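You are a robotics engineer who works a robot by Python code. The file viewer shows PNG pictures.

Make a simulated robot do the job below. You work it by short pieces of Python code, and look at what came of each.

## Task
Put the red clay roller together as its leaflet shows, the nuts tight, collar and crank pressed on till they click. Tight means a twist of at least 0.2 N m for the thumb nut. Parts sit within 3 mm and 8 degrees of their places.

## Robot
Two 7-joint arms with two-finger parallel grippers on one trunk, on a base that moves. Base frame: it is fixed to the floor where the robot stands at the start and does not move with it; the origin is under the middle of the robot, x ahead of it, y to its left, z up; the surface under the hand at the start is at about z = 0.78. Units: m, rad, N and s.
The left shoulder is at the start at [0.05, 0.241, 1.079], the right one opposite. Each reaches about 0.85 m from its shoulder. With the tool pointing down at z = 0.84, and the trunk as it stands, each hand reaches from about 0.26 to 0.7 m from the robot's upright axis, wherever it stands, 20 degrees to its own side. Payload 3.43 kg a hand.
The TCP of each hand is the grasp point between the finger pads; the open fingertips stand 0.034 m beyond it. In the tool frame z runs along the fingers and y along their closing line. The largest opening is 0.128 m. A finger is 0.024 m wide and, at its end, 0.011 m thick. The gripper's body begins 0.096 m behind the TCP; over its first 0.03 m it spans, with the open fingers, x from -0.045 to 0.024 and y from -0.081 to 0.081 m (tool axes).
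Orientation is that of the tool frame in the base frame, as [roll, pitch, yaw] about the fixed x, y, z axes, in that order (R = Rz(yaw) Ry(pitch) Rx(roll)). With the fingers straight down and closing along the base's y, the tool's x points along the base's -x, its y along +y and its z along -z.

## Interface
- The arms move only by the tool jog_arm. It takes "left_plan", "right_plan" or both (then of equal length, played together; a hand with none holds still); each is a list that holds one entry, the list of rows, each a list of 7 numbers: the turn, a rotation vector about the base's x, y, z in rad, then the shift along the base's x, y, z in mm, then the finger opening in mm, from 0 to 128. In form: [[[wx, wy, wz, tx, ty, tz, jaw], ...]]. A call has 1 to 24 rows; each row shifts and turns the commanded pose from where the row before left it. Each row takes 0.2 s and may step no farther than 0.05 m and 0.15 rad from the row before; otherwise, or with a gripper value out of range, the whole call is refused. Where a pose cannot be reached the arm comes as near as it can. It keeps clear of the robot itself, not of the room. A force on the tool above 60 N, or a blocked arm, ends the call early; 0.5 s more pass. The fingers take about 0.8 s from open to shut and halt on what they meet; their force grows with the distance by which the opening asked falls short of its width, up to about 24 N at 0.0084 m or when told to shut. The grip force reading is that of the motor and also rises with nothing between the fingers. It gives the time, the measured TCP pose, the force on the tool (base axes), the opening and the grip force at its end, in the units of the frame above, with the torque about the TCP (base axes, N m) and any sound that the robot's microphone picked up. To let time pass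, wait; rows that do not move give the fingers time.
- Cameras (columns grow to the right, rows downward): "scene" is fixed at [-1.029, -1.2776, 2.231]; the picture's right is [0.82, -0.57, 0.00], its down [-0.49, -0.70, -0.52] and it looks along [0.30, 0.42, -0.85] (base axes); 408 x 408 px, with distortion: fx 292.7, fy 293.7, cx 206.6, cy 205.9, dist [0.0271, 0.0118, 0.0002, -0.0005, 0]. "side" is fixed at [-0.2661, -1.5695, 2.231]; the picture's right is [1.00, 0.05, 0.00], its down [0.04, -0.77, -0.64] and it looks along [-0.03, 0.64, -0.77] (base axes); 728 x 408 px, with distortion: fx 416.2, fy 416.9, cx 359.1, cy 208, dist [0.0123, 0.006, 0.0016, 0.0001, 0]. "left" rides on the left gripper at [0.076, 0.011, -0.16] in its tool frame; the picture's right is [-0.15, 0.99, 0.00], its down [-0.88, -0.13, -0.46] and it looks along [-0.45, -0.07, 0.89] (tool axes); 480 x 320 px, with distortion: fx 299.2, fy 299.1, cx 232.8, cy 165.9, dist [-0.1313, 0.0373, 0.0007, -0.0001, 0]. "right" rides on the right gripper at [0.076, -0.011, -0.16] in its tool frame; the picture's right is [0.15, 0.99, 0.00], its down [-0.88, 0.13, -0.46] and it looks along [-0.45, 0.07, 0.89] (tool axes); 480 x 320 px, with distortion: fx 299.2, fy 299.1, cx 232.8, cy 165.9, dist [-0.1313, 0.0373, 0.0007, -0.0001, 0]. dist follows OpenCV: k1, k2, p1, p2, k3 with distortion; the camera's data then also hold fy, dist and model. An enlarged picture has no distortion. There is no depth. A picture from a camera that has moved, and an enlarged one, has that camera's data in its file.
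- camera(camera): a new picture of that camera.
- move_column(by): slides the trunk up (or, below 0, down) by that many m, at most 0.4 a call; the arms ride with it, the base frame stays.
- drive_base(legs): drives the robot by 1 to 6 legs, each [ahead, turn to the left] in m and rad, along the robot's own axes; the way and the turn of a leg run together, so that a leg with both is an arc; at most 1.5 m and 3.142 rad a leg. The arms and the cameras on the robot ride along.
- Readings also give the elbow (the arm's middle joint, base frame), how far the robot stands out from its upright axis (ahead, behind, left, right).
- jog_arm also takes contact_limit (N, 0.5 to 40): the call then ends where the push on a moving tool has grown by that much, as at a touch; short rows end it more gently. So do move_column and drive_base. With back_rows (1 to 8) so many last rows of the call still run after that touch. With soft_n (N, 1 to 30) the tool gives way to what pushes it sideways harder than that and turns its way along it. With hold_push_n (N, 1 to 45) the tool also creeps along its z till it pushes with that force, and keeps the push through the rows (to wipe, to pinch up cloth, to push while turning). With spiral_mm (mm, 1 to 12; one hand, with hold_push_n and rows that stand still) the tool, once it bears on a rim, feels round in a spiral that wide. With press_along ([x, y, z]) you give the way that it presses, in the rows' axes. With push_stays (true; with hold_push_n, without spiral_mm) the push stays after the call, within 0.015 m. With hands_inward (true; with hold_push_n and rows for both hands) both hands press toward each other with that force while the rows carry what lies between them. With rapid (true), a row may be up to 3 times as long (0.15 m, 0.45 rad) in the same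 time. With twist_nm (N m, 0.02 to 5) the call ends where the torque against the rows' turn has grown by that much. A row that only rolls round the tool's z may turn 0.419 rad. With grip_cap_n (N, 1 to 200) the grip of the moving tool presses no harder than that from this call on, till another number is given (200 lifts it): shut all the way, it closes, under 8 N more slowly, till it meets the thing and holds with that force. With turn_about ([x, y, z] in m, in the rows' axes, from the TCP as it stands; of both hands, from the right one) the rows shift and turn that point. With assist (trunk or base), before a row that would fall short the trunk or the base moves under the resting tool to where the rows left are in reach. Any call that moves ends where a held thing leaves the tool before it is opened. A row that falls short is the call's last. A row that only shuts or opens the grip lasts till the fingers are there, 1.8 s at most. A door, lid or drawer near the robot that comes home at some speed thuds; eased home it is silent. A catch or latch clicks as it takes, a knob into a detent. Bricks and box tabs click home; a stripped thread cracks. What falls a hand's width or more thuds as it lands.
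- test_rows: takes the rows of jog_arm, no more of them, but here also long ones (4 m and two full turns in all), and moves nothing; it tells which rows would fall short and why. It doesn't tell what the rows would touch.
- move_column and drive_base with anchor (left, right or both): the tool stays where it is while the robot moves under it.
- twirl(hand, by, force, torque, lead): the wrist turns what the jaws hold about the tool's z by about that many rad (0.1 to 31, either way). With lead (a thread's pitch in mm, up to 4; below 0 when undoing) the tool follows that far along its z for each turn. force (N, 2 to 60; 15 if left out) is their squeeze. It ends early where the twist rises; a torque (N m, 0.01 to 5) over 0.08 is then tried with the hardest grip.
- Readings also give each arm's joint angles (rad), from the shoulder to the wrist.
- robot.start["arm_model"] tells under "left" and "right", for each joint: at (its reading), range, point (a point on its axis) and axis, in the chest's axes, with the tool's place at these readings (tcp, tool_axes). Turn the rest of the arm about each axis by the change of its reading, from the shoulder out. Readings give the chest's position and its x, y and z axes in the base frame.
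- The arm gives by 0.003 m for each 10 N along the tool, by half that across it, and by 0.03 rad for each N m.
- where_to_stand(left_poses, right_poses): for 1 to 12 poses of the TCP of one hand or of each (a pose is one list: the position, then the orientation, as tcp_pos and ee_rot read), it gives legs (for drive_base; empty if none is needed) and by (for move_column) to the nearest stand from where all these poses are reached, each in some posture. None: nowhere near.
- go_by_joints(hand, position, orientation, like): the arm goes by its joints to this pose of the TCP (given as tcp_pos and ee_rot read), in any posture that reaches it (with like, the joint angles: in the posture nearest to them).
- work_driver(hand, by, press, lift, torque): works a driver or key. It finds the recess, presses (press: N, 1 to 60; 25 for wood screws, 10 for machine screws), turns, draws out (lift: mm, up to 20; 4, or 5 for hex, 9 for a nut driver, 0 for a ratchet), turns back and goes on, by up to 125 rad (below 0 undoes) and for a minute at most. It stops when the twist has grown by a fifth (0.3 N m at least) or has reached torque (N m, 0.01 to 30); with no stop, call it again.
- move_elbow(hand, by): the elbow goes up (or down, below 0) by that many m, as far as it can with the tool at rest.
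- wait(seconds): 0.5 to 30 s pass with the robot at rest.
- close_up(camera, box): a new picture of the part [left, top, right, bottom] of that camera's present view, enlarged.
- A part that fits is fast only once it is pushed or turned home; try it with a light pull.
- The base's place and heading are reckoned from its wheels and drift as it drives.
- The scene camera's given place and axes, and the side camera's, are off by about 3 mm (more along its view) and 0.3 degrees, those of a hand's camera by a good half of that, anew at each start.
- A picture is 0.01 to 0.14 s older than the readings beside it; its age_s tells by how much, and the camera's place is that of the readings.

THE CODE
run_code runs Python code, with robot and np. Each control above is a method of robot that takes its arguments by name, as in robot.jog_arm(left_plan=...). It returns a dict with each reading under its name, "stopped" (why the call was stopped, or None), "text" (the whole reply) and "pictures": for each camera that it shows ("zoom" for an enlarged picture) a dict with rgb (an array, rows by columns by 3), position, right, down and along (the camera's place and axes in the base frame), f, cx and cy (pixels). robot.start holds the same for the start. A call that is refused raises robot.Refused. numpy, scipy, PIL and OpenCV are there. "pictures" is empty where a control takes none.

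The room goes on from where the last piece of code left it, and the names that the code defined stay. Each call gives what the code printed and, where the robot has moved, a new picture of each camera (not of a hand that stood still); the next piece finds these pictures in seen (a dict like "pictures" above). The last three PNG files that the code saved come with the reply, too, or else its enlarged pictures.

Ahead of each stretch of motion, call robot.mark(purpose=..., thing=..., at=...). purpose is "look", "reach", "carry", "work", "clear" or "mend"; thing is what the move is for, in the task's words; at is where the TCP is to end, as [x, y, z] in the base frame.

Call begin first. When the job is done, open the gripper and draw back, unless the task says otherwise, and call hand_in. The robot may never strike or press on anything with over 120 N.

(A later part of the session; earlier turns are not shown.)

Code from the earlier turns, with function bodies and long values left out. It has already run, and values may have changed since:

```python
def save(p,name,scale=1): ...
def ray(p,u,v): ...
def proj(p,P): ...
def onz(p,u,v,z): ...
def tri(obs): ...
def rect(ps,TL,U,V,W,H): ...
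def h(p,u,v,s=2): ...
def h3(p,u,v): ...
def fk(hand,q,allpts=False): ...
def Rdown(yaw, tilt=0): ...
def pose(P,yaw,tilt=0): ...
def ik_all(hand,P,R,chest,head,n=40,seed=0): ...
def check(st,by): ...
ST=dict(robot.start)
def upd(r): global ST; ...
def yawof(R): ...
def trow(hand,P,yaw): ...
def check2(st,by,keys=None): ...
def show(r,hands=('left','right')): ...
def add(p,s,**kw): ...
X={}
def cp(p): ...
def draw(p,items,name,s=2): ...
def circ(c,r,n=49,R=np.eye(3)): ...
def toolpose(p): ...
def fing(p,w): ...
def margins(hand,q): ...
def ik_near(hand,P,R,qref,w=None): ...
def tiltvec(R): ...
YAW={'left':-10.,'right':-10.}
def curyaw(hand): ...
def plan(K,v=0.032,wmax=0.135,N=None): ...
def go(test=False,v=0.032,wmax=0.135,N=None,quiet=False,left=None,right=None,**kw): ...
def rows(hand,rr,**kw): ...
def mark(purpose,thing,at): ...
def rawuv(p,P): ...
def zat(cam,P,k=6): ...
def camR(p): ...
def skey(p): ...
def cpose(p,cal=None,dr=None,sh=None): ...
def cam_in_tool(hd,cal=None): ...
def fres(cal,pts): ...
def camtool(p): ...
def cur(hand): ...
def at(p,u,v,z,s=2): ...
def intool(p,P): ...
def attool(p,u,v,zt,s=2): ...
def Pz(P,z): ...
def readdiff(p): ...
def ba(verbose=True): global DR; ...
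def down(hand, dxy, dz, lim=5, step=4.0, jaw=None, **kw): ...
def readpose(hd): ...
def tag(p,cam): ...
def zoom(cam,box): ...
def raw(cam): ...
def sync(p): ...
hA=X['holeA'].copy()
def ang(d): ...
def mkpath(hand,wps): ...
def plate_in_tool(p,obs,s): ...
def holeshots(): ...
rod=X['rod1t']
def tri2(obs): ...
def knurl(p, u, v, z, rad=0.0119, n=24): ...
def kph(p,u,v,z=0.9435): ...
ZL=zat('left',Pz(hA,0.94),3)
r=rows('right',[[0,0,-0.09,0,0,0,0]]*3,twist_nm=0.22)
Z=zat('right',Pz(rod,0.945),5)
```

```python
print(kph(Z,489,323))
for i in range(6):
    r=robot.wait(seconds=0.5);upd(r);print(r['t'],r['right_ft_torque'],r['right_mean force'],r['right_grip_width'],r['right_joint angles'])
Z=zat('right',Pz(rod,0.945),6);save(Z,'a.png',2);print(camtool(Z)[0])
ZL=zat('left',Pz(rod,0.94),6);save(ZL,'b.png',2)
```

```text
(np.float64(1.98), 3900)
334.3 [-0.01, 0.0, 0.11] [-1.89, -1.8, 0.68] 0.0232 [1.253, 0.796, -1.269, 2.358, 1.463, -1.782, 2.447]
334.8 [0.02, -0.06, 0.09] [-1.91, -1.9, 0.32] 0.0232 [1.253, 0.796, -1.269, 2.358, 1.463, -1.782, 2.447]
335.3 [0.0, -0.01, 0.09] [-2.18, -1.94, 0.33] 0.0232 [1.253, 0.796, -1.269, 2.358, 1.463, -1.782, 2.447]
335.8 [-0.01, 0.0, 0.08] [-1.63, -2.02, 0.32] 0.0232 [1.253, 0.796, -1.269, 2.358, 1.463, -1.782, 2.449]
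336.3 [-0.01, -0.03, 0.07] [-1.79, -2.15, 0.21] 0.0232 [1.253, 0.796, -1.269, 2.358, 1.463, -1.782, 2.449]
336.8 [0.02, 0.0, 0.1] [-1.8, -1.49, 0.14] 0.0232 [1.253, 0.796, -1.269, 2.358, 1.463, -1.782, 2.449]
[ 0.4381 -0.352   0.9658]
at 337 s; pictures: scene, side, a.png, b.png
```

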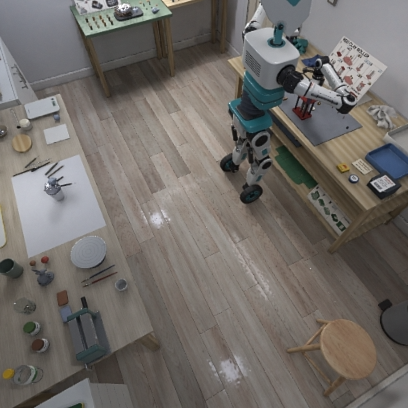

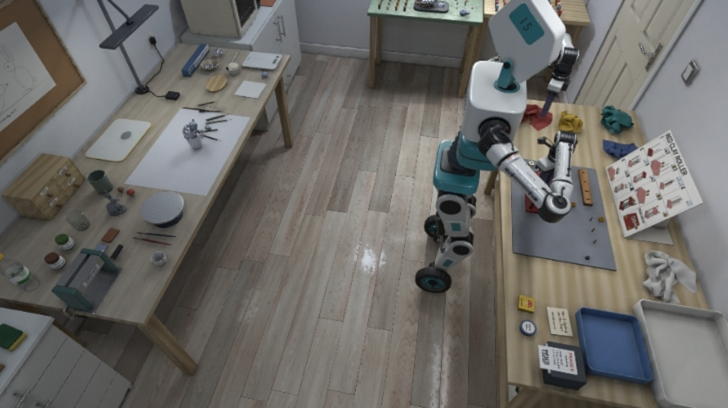

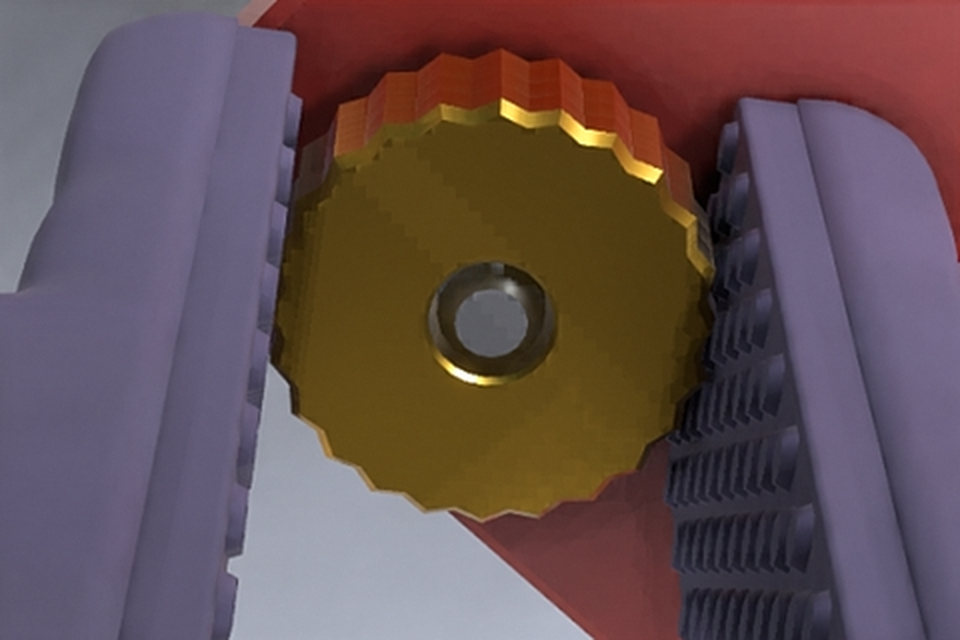

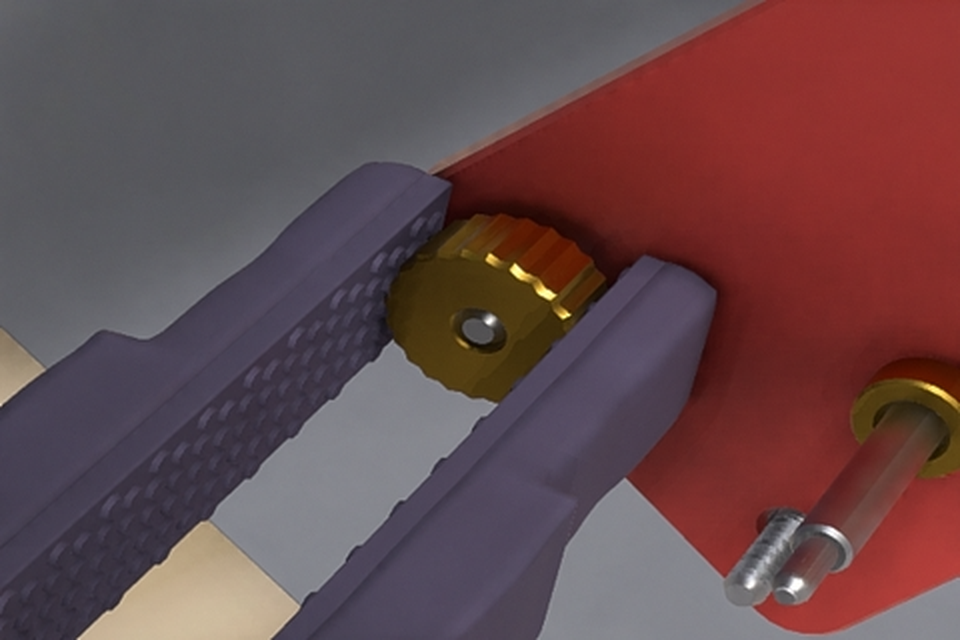

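```python
print(kph(Z,491,324),yawof(camtool(Z)[1]))
r=rows('right',[[0,0,-0.062,0,0,0,0]]*2,twist_nm=0.14)
Z=zat('right',Pz(rod,0.945),6);save(Z,'a.png',2);print(camtool(Z)[0])
ZL=zat('left',Pz(rod,0.94),6);save(ZL,'b.png',2)
```

```text
(np.float64(1.94), 4165) -63.26727866866209
t 337.8 stopped None
right [ 0.4376 -0.3523  0.9659] yaw -70.39 z [-0.0014 -0.0037 -1.    ] F [-0.7, -1.3, -0.7] T [-0.07, 0.05, 0.06] w 0.0236 g 23.6 q [1.248, 0.792, -1.262, 2.356, 1.464, -1.787, 2.573]
  > right joints allow a turn about the tool's z of: [0.349, -5.585]
[ 0.4375 -0.3518  0.966 ]
at 338 s; pictures: scene, right, side, a.png, b.png
```

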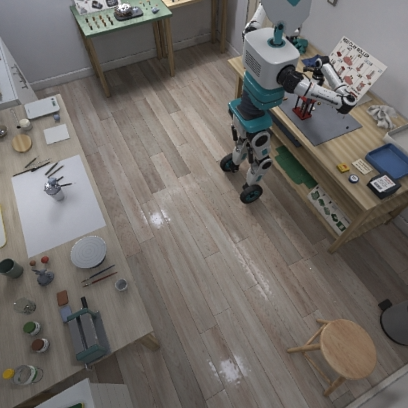

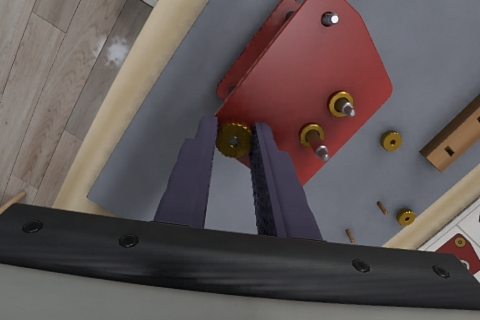

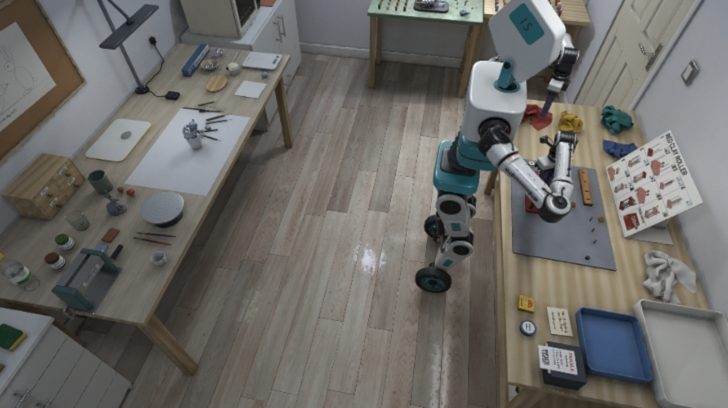

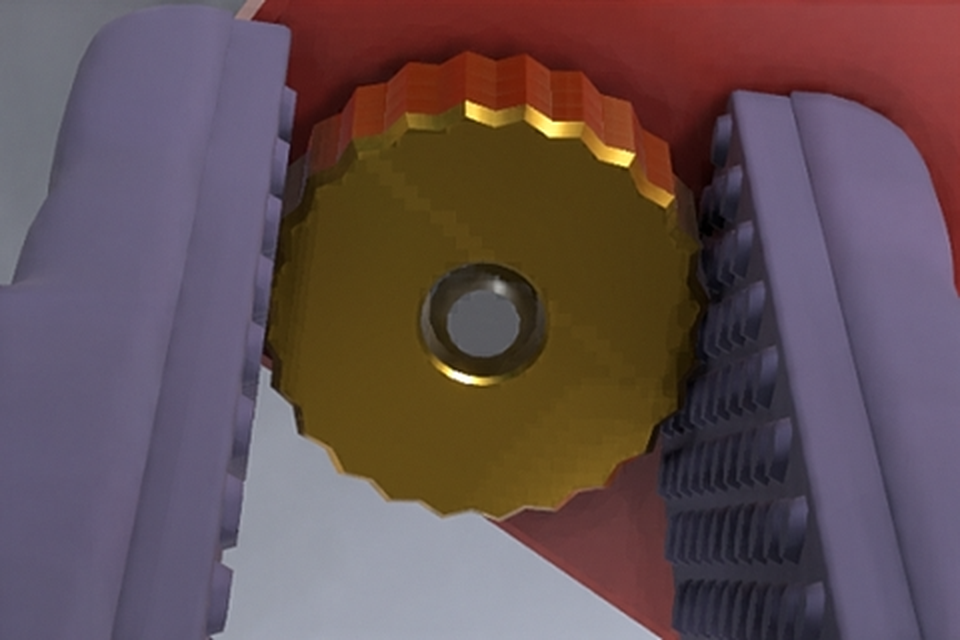

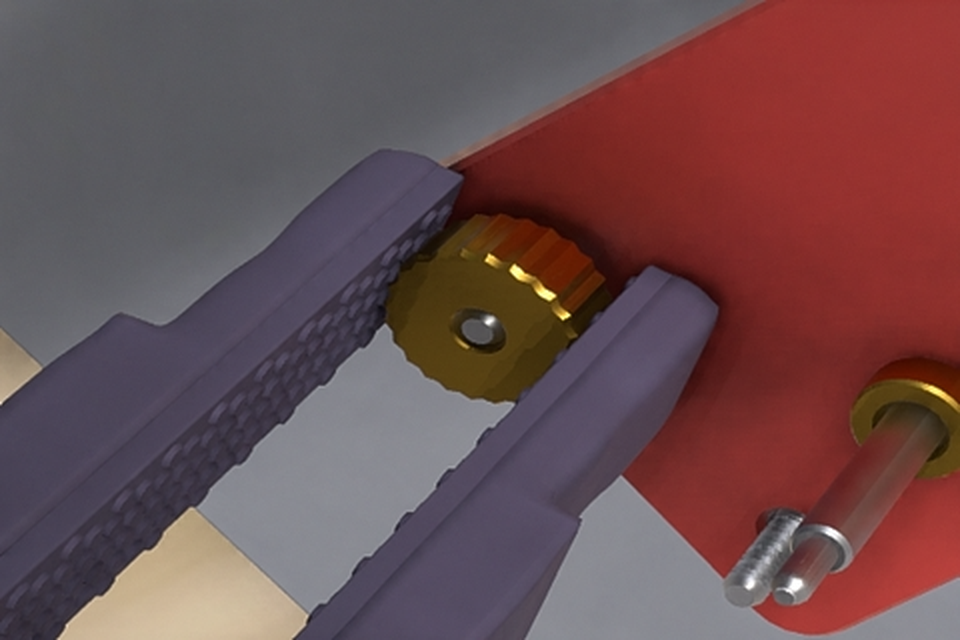

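```python
def kphL(p,z=0.9435,c=None,rad=0.0119):
    # knurl phase seen from any camera, from the rim's bright bevel and outline
    from scipy.ndimage import map_coordinates
    q=cp(p);im=np.asarray(p['rgb']).astype(float);th=np.radians(np.arange(0,360,0.5))
    sig=0
    for dz in(0.002,0.004,0.006):
        uv=proj(q,c+np.c_[np.cos(th)*rad,np.sin(th)*rad,0*th-dz]);sig=sig+map_coordinates(im[...,0],[uv[:,1],uv[:,0]],order=1)
    d=np.array(p['position'])-c;a0=np.arctan2(d[1],d[0])
    wgt=np.exp(-((np.angle(np.exp(1j*(th-a0))))/0.45)**2);s_=sig-np.convolve(np.r_[sig[-15:],sig,sig[:14]],np.ones(30)/30,'valid')
    f=np.sum(wgt*s_*np.exp(24j*th));return round(np.degrees(np.angle(f))/24%15,2),round(abs(f))
cL=at(ZL,478,329,0.9435);print(kph(Z,483,324),kphL(ZL,c=cL))
r=rows('right',[[0,0,0,0,0,0,31],[0,0,0,0,0,0,31],[0,0,0.2,0,0,0,31]]+[[0,0,0.4,0,0,0,31]]*4+[[0,0,0.2,0,0,0,31]])
r=rows('right',[[0,0,0,0,0,0,0]])
r=rows('right',[[0,0,-0.4,0,0,0,0]]*5,twist_nm=0.26)
Z=zat('right',Pz(rod,0.945),6);save(Z,'a.png',2);print(camtool(Z)[0])
ZL=zat('left',Pz(rod,0.94),6);save(ZL,'b.png',2);print(kphL(ZL,c=cL))
```

```text
(np.float64(1.94), 4326) (np.float64(1.35), 169)
t 340.2 stopped None
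right [ 0.4361 -0.3506  0.9656] yaw 44.38 z [ 0.0017  0.0025 -1.    ] F [0.2, -0.8, 0.3] T [0.0, -0.01, -0.01] w 0.0303 g 0.0 q [1.299, 0.81, -1.312, 2.36, 1.478, -1.74, 0.571]
  > right joints allow a turn about the tool's z of: [2.443, -3.491]
t 341.0 stopped None
right [ 0.4356 -0.3502  0.9656] yaw 44.32 z [ 0.0004  0.0054 -1.    ] F [-1.0, 0.5, 0.7] T [0.02, 0.07, 0.05] w 0.0234 g 24.1 q [1.299, 0.81, -1.312, 2.36, 1.482, -1.74, 0.569]
  > right joints allow a turn about the tool's z of: [2.443, -3.491]
t 343.2 stopped None
right [ 0.4363 -0.3511  0.9661] yaw -70.39 z [-0.0014 -0.0069 -1.    ] F [0.5, -1.1, 0.0] T [0.01, 0.01, 0.15] w 0.0235 g 23.9 q [1.251, 0.787, -1.257, 2.358, 1.47, -1.794, 2.578]
  > right joints allow a turn about the tool's z of: [0.349, -5.585]
[ 0.4368 -0.3506  0.9663]
(np.float64(13.39), 230)
at 343 s; pictures: scene, side, a.png, b.png
```

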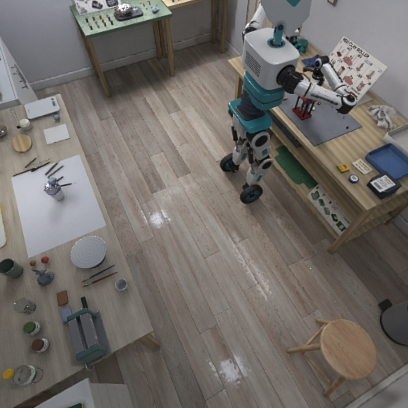

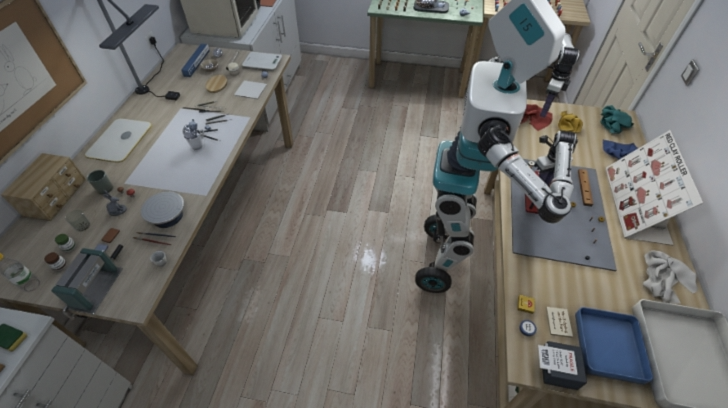

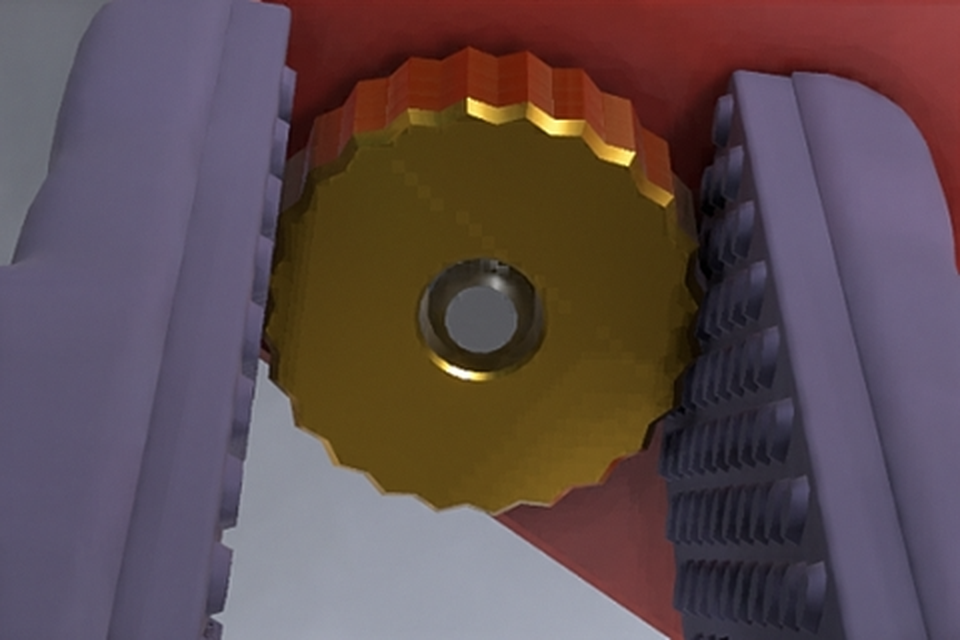

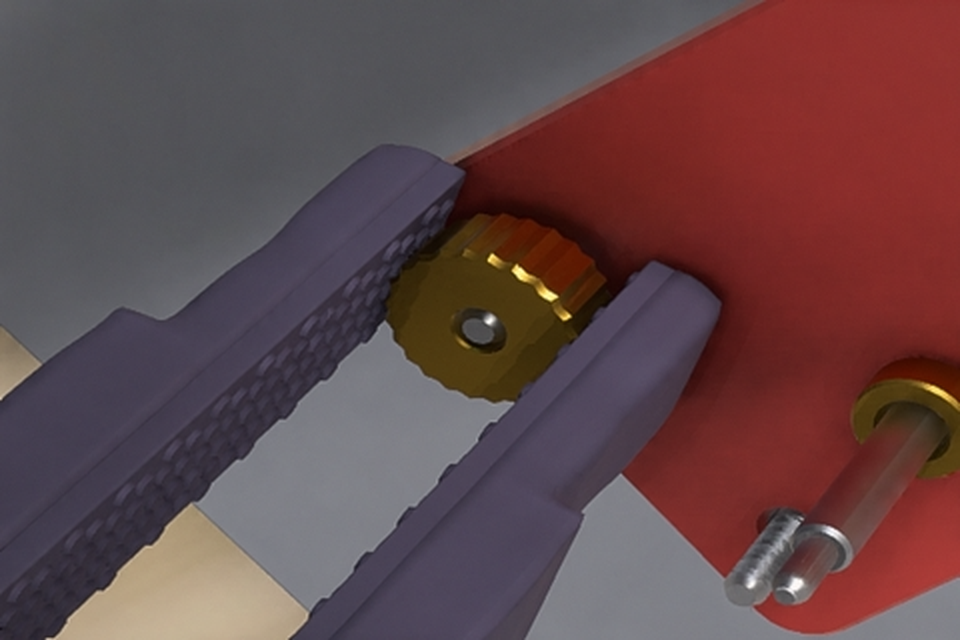

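```python
print(kph(Z,481,319),kphL(ZL,c=at(ZL,479,329,0.9435)))
P,R=sync(Z);nt=at(Z,481,319,0.9435);print(nt,P)
w=np.cross(R[:,2],[0,0,-1])*0.6
r=rows('right',[[0,0,0,0,0,0,30],[0,0,0,0,0,0,30],[w[0],w[1],0.14,0,0,7,30],[0,0,0.14,0,0,7,30],[0,0,0.4,0,0,0,22],[0,0,0.4,0,0,0,14],[0,0,0.2,0,0,0,14]])
Z=zat('right',Pz(rod,0.945),6);save(Z,'a.png',2);print(camtool(Z)[0])
ZL=zat('left',Pz(rod,0.94),6);save(ZL,'b.png',2)
```

```text
(np.float64(1.04), 4300) (np.float64(13.84), 224)
[ 0.4371 -0.3514  0.9435] [ 0.4368 -0.3506  0.9663]
t 345.4 stopped None
right [ 0.4363 -0.3523  0.9811] yaw 3.13 z [ 0.0027  0.0047 -1.    ] F [-0.3, 0.0, 0.6] T [0.02, 0.01, -0.01] w 0.0137 g 0.0 q [1.323, 0.815, -1.276, 2.367, 1.531, -1.765, 1.295]
  > right joints allow a turn about the tool's z of: [1.571, -4.189]
[ 0.4362 -0.353   0.9812]
at 345 s; pictures: scene, right, side, a.png, b.png
```

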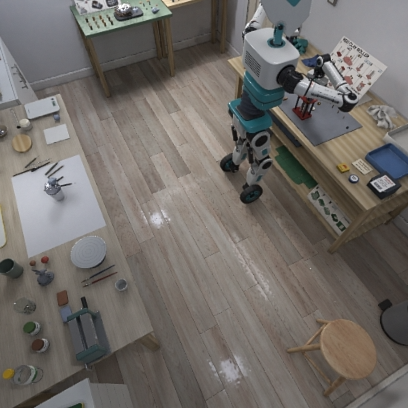

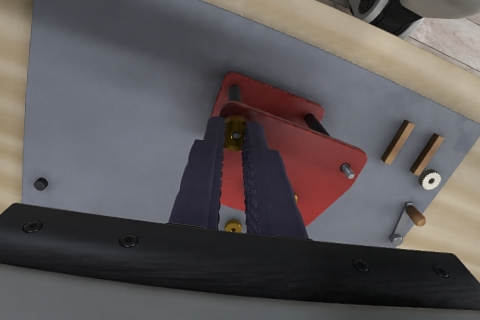

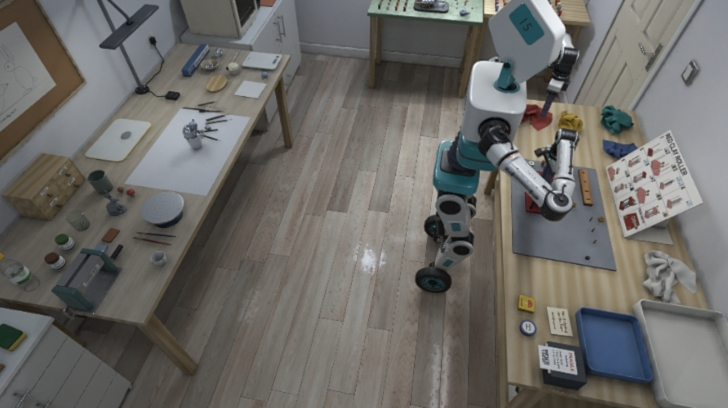

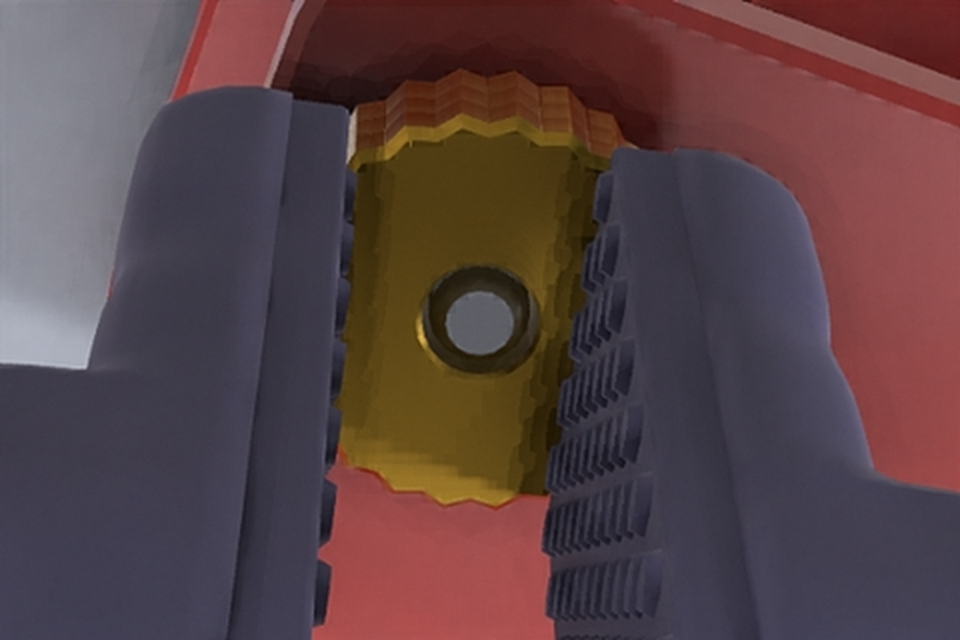

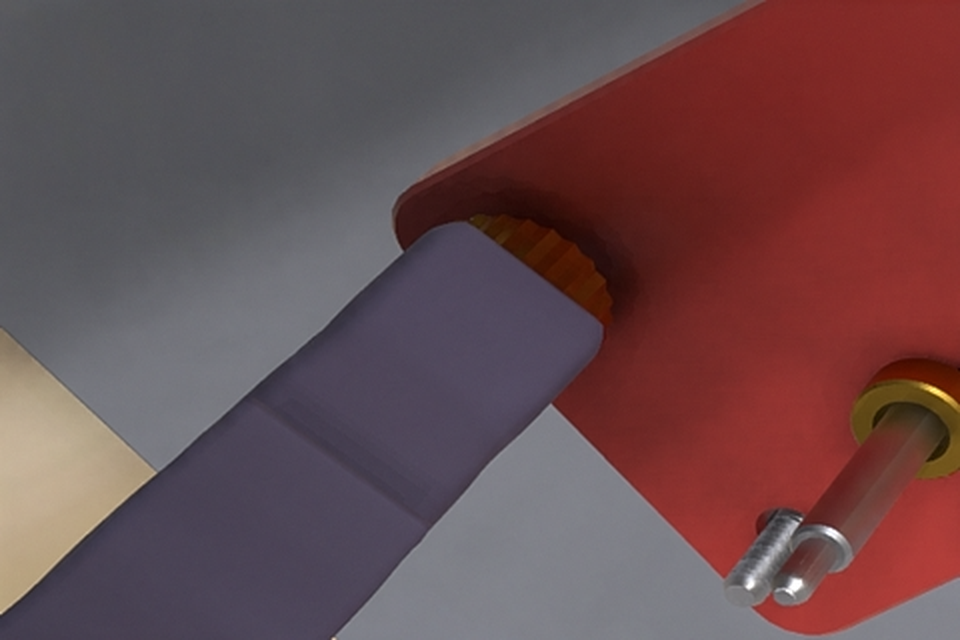

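```python
P,R=sync(Z);nt=at(Z,480,320,0.9435);e=(nt-(P+R[:,2]*0.0376))[:2];print(e,kph(Z,480,320))
r=rows('right',[[0,0,0,e[0]*800,e[1]*800,-1.5,14],[0,0,0,0,0,-1.5,14]])
r=rows('right',[[0,0,0,0,0,0,14]]*6,hold_push_n=35,push_stays=True)
Z=zat('right',Pz(rod,0.945),6);save(Z,'a.png',2);print(camtool(Z)[0])
ZL=zat('left',Pz(rod,0.94),6);save(ZL,'b.png',2)
```

```text
[0.001  0.0019] (np.float64(1.03), 3571)
t 346.0 stopped None
right [ 0.4368 -0.3502  0.9781] yaw 2.90 z [ 0.0029  0.0027 -1.    ] F [-1.2, -3.4, 3.6] T [-0.13, 0.03, 0.0] w 0.0139 g 1.0 q [1.321, 0.805, -1.281, 2.365, 1.525, -1.766, 1.307]
  > right joints allow a turn about the tool's z of: [1.571, -4.189]
t 347.4 stopped None
right [ 0.4367 -0.35    0.978 ] yaw 2.90 z [ 0.0071 -0.0022 -1.    ] F [-5.3, -6.4, 34.3] T [-0.04, 0.18, -0.03] w 0.0139 g 0.7 q [1.319, 0.801, -1.281, 2.363, 1.518, -1.77, 1.306]
  > right joints allow a turn about the tool's z of: [1.745, -4.189]
[ 0.4366 -0.3498  0.9781]
at 347 s; pictures: scene, side, a.png, b.png
```

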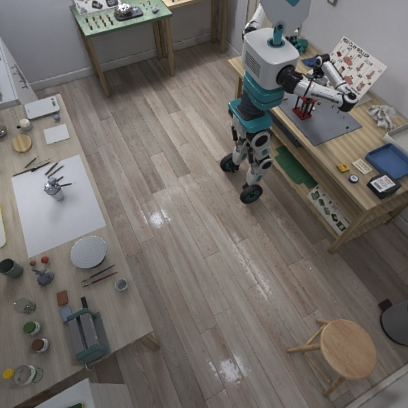

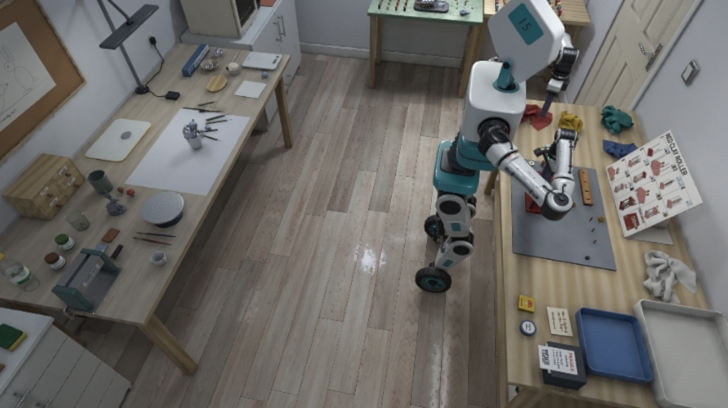

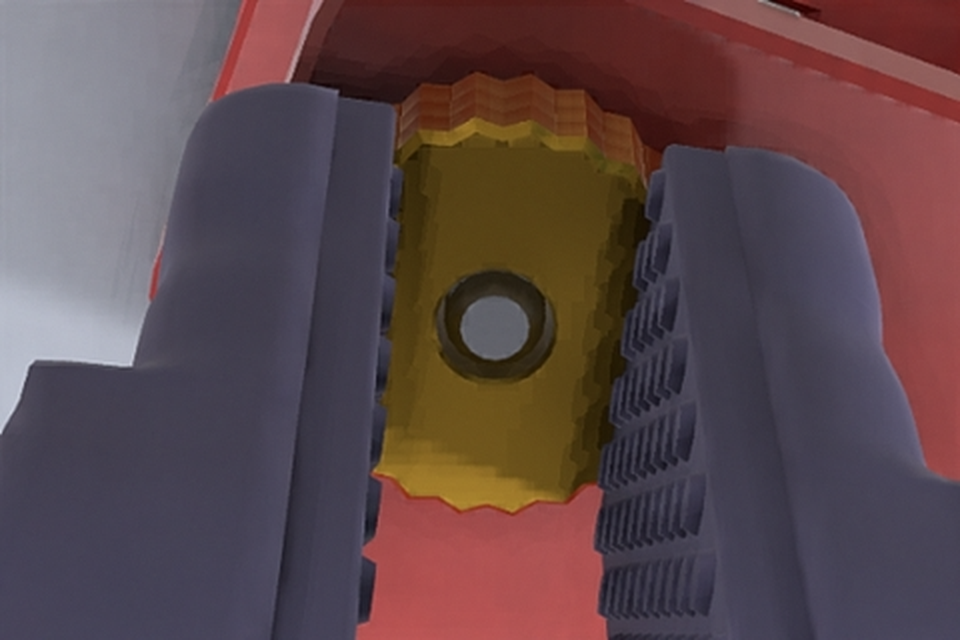

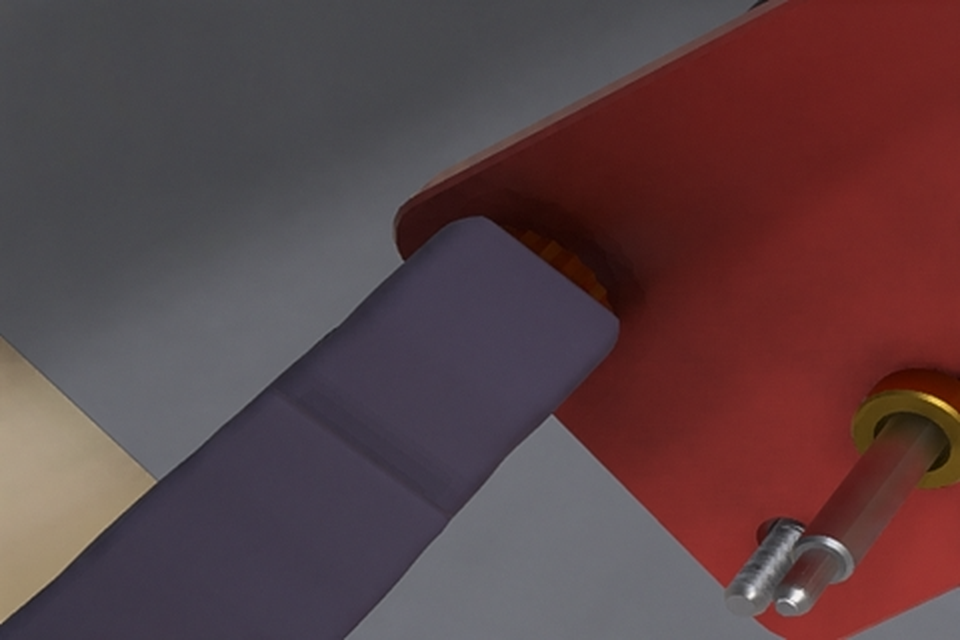

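```python
print(kph(Z,495,325))
r=rows('right',[[0,0,-0.05,0,0,0,14]]*8,hold_push_n=35,twist_nm=0.3)
Z=zat('right',Pz(rod,0.945),6);save(Z,'a.png',2);print(camtool(Z)[0])
ZL=zat('left',Pz(rod,0.94),6);save(ZL,'b.png',2)
```

```text
(np.float64(1.58), 3440)
t 348.2 stopped stopped in row 2 (right hand): the torque grew by the amount asked; the commanded pose is now the measured one
right [ 0.4376 -0.3516  0.9793] yaw 2.55 z [ 0.003  -0.0003 -1.    ] F [0.7, -0.2, 2.6] T [0.0, -0.03, -0.02] w 0.0134 g 0.0 q [1.321, 0.801, -1.278, 2.361, 1.524, -1.772, 1.312]
  > right joints allow a turn about the tool's z of: [1.571, -4.189]
  > stopped in row 2 (right hand): the torque grew by the amount asked; the commanded pose is now the measured one
[ 0.4382 -0.3512  0.9791]
at 348 s; pictures: scene, side, a.png, b.png
```

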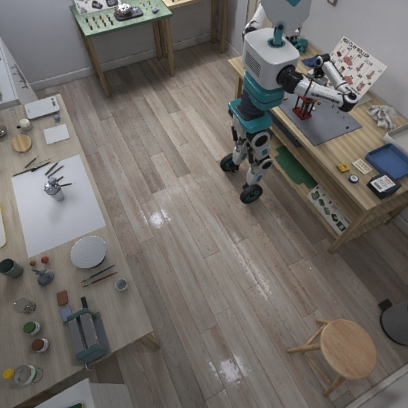

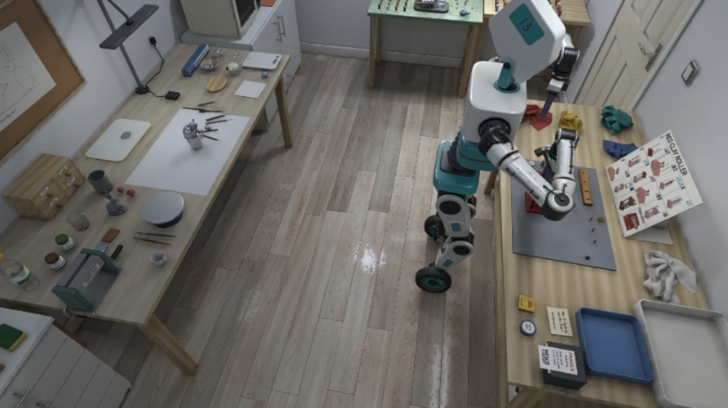

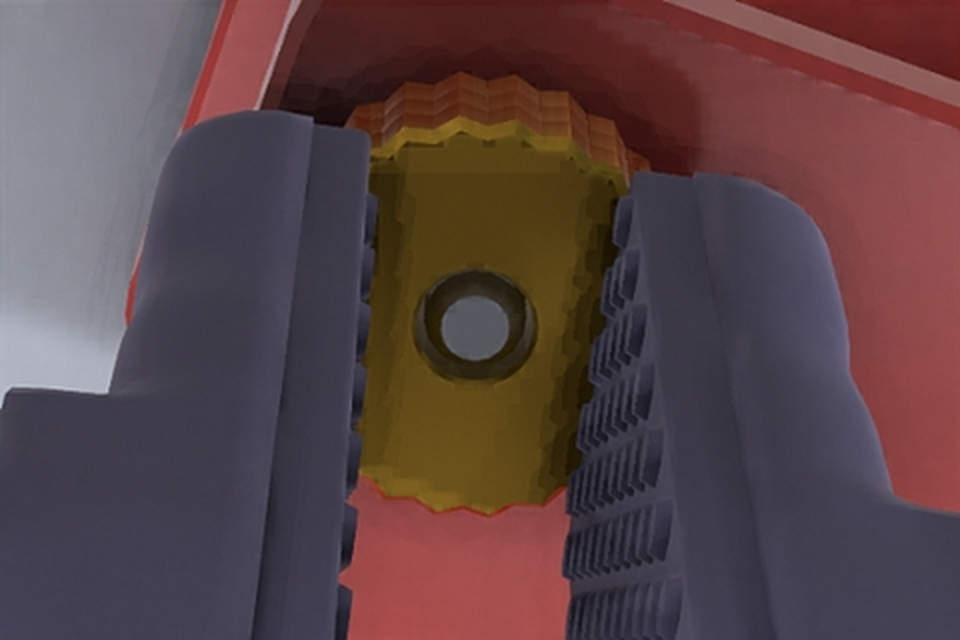

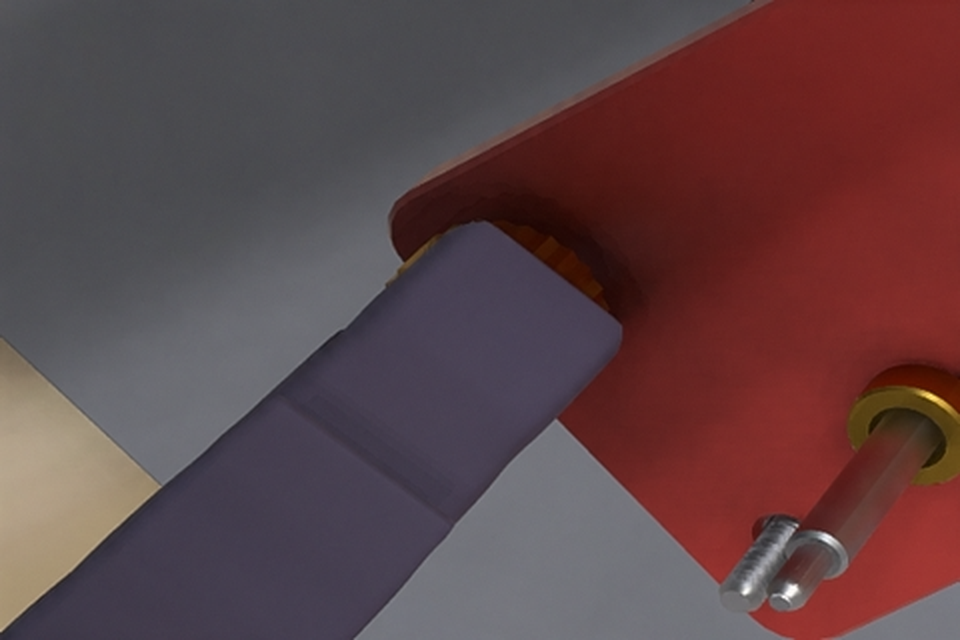

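```python
P,R=sync(Z);print(kph(Z,475,325));nt=at(Z,475,325,0.9442);e=(nt-(P+R[:,2]*0.0345))[:2];print(e)
r=rows('right',[[0,0,0,e[0]*700,e[1]*700,0.5,14]])
r=rows('right',[[0,0,0,0,0,0,14]]*5+[[0,0,-0.02,0,0,0,14]]*7,hold_push_n=32,twist_nm=0.38)
Z=zat('right',Pz(rod,0.945),6);save(Z,'a.png',2);print(camtool(Z)[0])
ZL=zat('left',Pz(rod,0.94),6);save(ZL,'b.png',2)
```

```text
(np.float64(15.0), 2212)
[-0.001  0.   ]
t 348.7 stopped None
right [ 0.4356 -0.3506  0.9782] yaw 2.21 z [ 0.001  -0.0006 -1.    ] F [0.5, -0.3, 0.2] T [-0.02, -0.01, 0.02] w 0.0134 g 0.1 q [1.321, 0.799, -1.279, 2.361, 1.525, -1.772, 1.321]
  > right joints allow a turn about the tool's z of: [1.571, -4.189]
t 353.0 stopped None
right [ 0.4358 -0.3509  0.9782] yaw -5.02 z [ 0.0089 -0.0014 -1.    ] F [-1.6, -1.3, 30.0] T [-0.07, 0.22, 0.28] w 0.0133 g 0.0 q [1.311, 0.801, -1.272, 2.365, 1.513, -1.773, 1.443]
  > right joints allow a turn about the tool's z of: [1.571, -4.363]
[ 0.4364 -0.3507  0.9789]
at 353 s; pictures: scene, right, side, a.png, b.png
```

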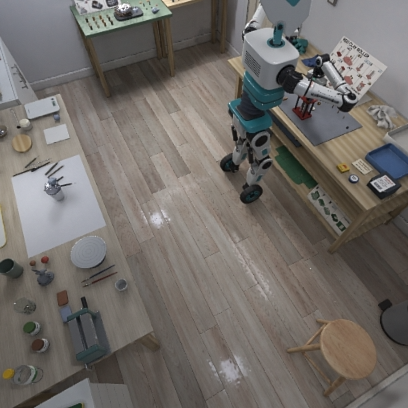

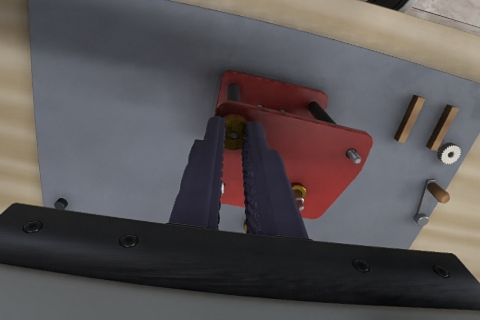

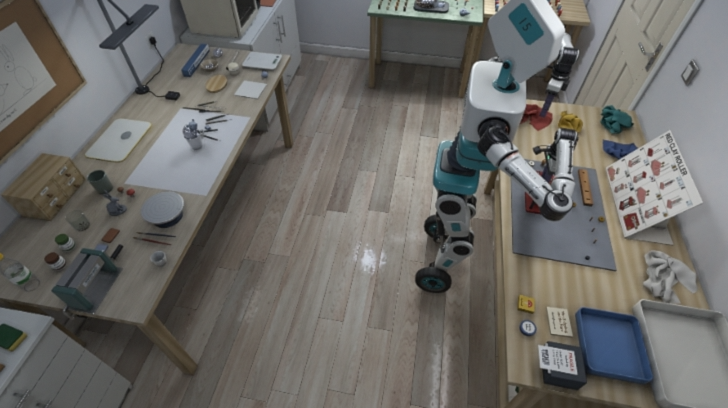

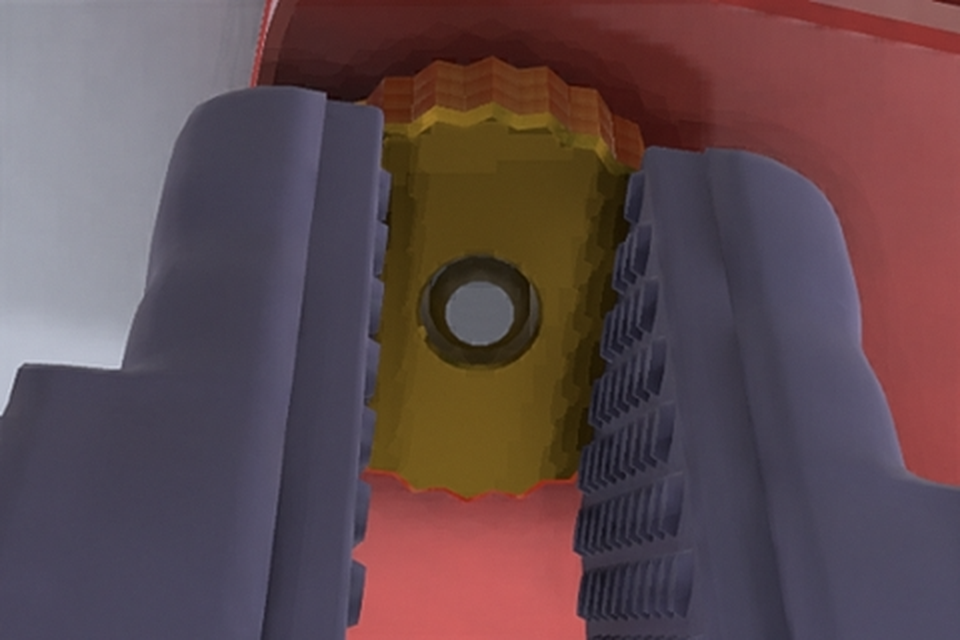

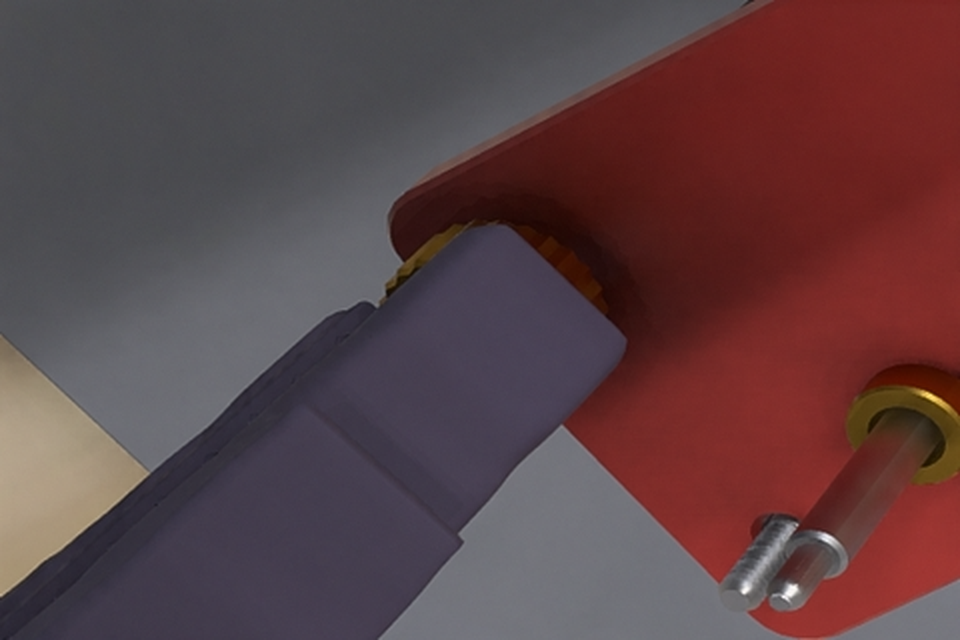

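```python
print(kph(Z,480,311))
P,R=sync(Z)
mark('clear','first thumb nut',P+[0,0,0.03])
r=rows('right',[[0,0,0,0,0,10,14],[0,0,0,0,0,12,14],[0,0,0,0,0,14,18]])
P,R=sync(raw('right'));YAW['right']=yawof(R);print(P,YAW)
n2=X['nut2']
mark('reach','second thumb nut',Pz(n2,0.829))
wp=[(np.array([0.455,-0.348,1.03]),10,24),(np.array([0.56,-0.325,1.025]),60,36),(np.array([0.628,-0.313,0.95]),85,40),(Pz(n2,0.88),90,40)]
if go(right=wp,test=True):
    go(right=wp)
    rows('right',[[0,0,0,0,0,-12,40],[0,0,0,0,0,-8,40],[0,0,0,0,0,-4,40]])
Z=zat('right',n2,5);save(Z,'a.png',2);print(camtool(Z)[0])
ZL=zat('left',Pz(hA,0.94),3);save(ZL,'b.png',2)
```

```text
(np.float64(0.18), 3160)
t 354.1 stopped None
right [ 0.4364 -0.3519  1.0032] yaw -5.94 z [ 0.003   0.0003 -1.    ] F [-0.3, -0.3, 1.1] T [0.02, 0.02, 0.02] w 0.0184 g 0.0 q [1.388, 0.799, -1.257, 2.36, 1.607, -1.789, 1.473]
  > right joints allow a turn about the tool's z of: [1.396, -4.363]
[ 0.4367 -0.352   1.0036] {'left': np.float64(-28.0), 'right': np.float64(-5.878152284399405)}
16 rows: every row is in reach
t 357.8 stopped None
right [ 0.6333 -0.3103  0.8794] yaw 90.16 z [ 0.0016 -0.001  -1.    ] F [1.1, -0.6, 0.4] T [0.02, -0.01, 0.0] w 0.0397 g 0.0 q [1.309, 0.387, -1.496, 1.478, 1.328, -1.525, -0.656]
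  > right joints allow a turn about the tool's z of: [3.84, -2.269]
t 358.6 stopped None
right [ 0.6317 -0.3118  0.8539] yaw 90.16 z [ 0.0016 -0.001  -1.    ] F [-0.6, -0.6, -0.3] T [0.01, -0.01, -0.02] w 0.0397 g 0.1 q [1.267, 0.382, -1.513, 1.456, 1.295, -1.484, -0.668]
  > right joints allow a turn about the tool's z of: [4.014, -2.269]
[ 0.6316 -0.311   0.8538]
at 359 s; pictures: scene, right, side, a.png, b.png
```

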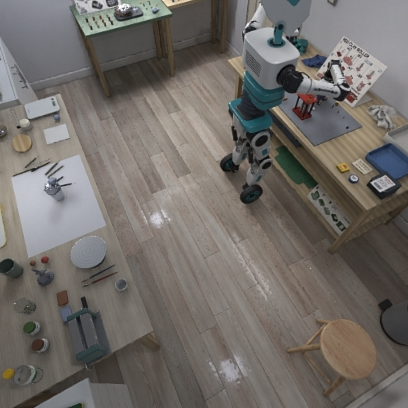

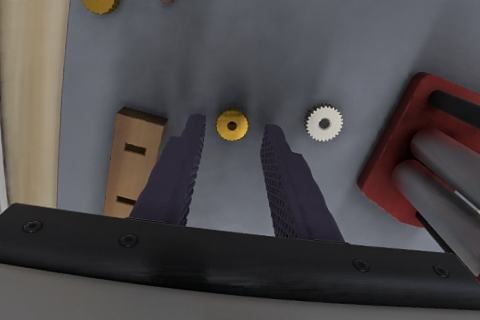

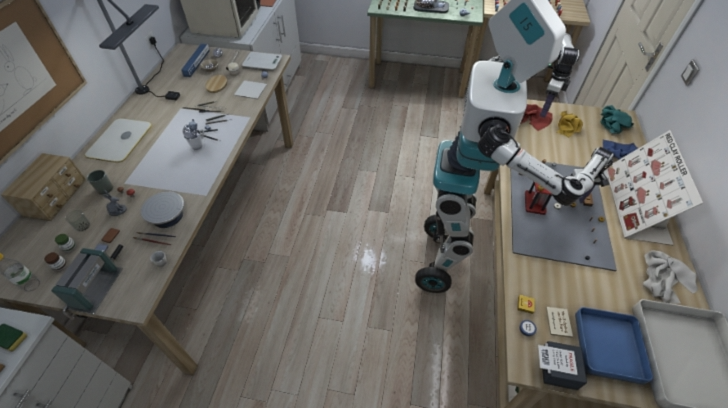

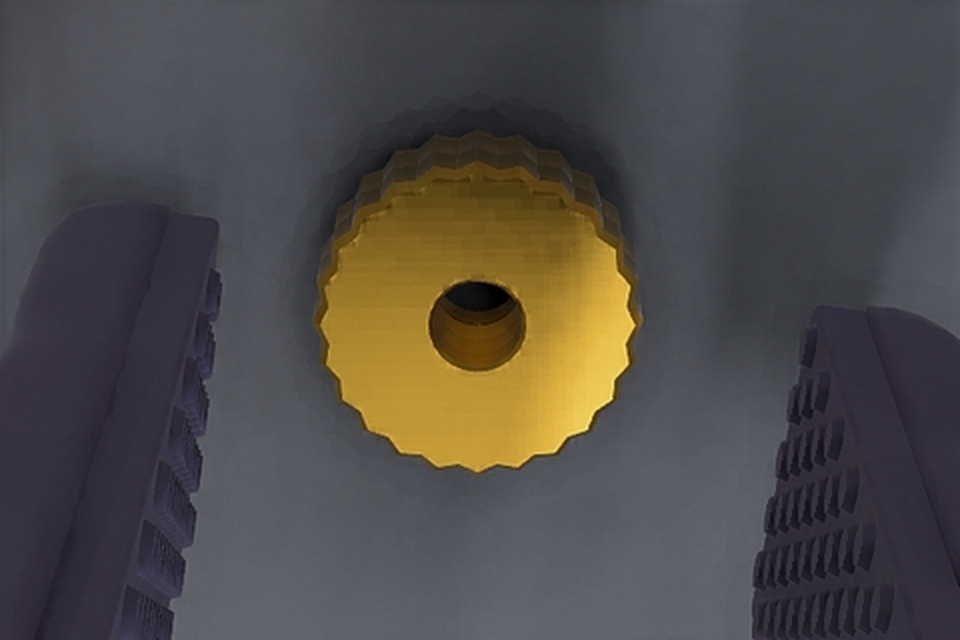

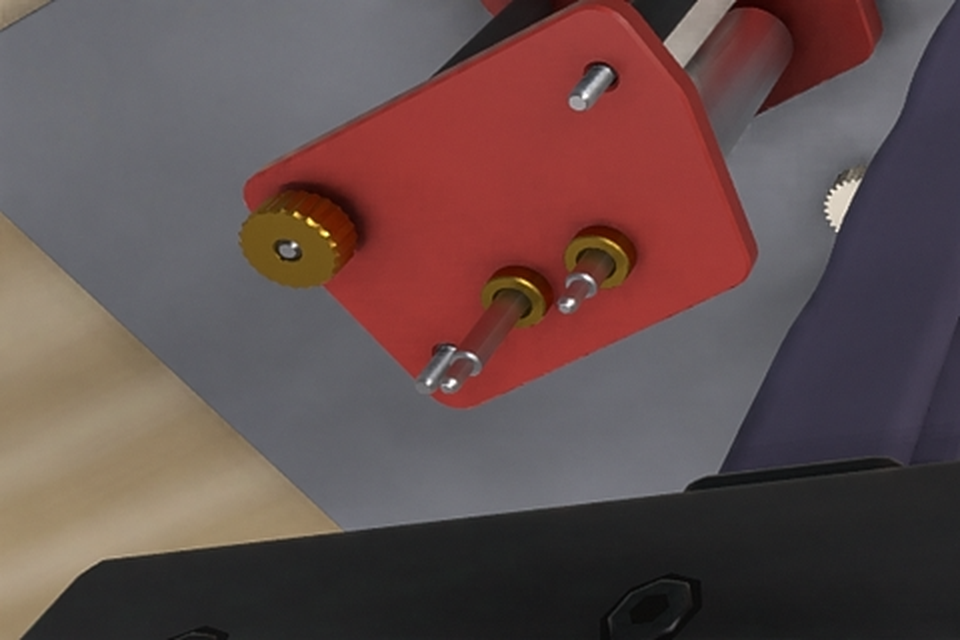

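```python
P,R=sync(Z)
Zgear=zat('right',X['gear1'],6)
c=at(Z,477.5,325,0.803);e=(c-(P+R[:,2]*0.051))[:2];print(c,e);e*=0.8;dz=P[2]-0.8295
r=rows('right',[[0,0,0,e[0]*500,e[1]*500,-dz*400,38],[0,0,0,e[0]*500,e[1]*500,-dz*400,36],[0,0,0,0,0,-dz*200,34]])
Z=zat('right',n2,5);P,R=sync(Z);save(Z,'a.png',2);save(Zgear,'b.png',2);print(P,intool(Z,c))
```

```text
[ 0.633  -0.3122  0.803 ] [ 0.0014 -0.0011]
t 359.8 stopped None
right [ 0.6333 -0.3118  0.8298] yaw 90.16 z [ 0.0006 -0.001  -1.    ] F [0.8, 0.1, 0.6] T [-0.01, 0.01, -0.02] w 0.0344 g 0.1 q [1.255, 0.365, -1.557, 1.41, 1.292, -1.428, -0.682]
  > right joints allow a turn about the tool's z of: [4.538, -2.269]
[ 0.6337 -0.3112  0.83  ] [0.001  0.0007 0.027 ]
at 360 s; pictures: scene, right, side, a.png, b.png
```

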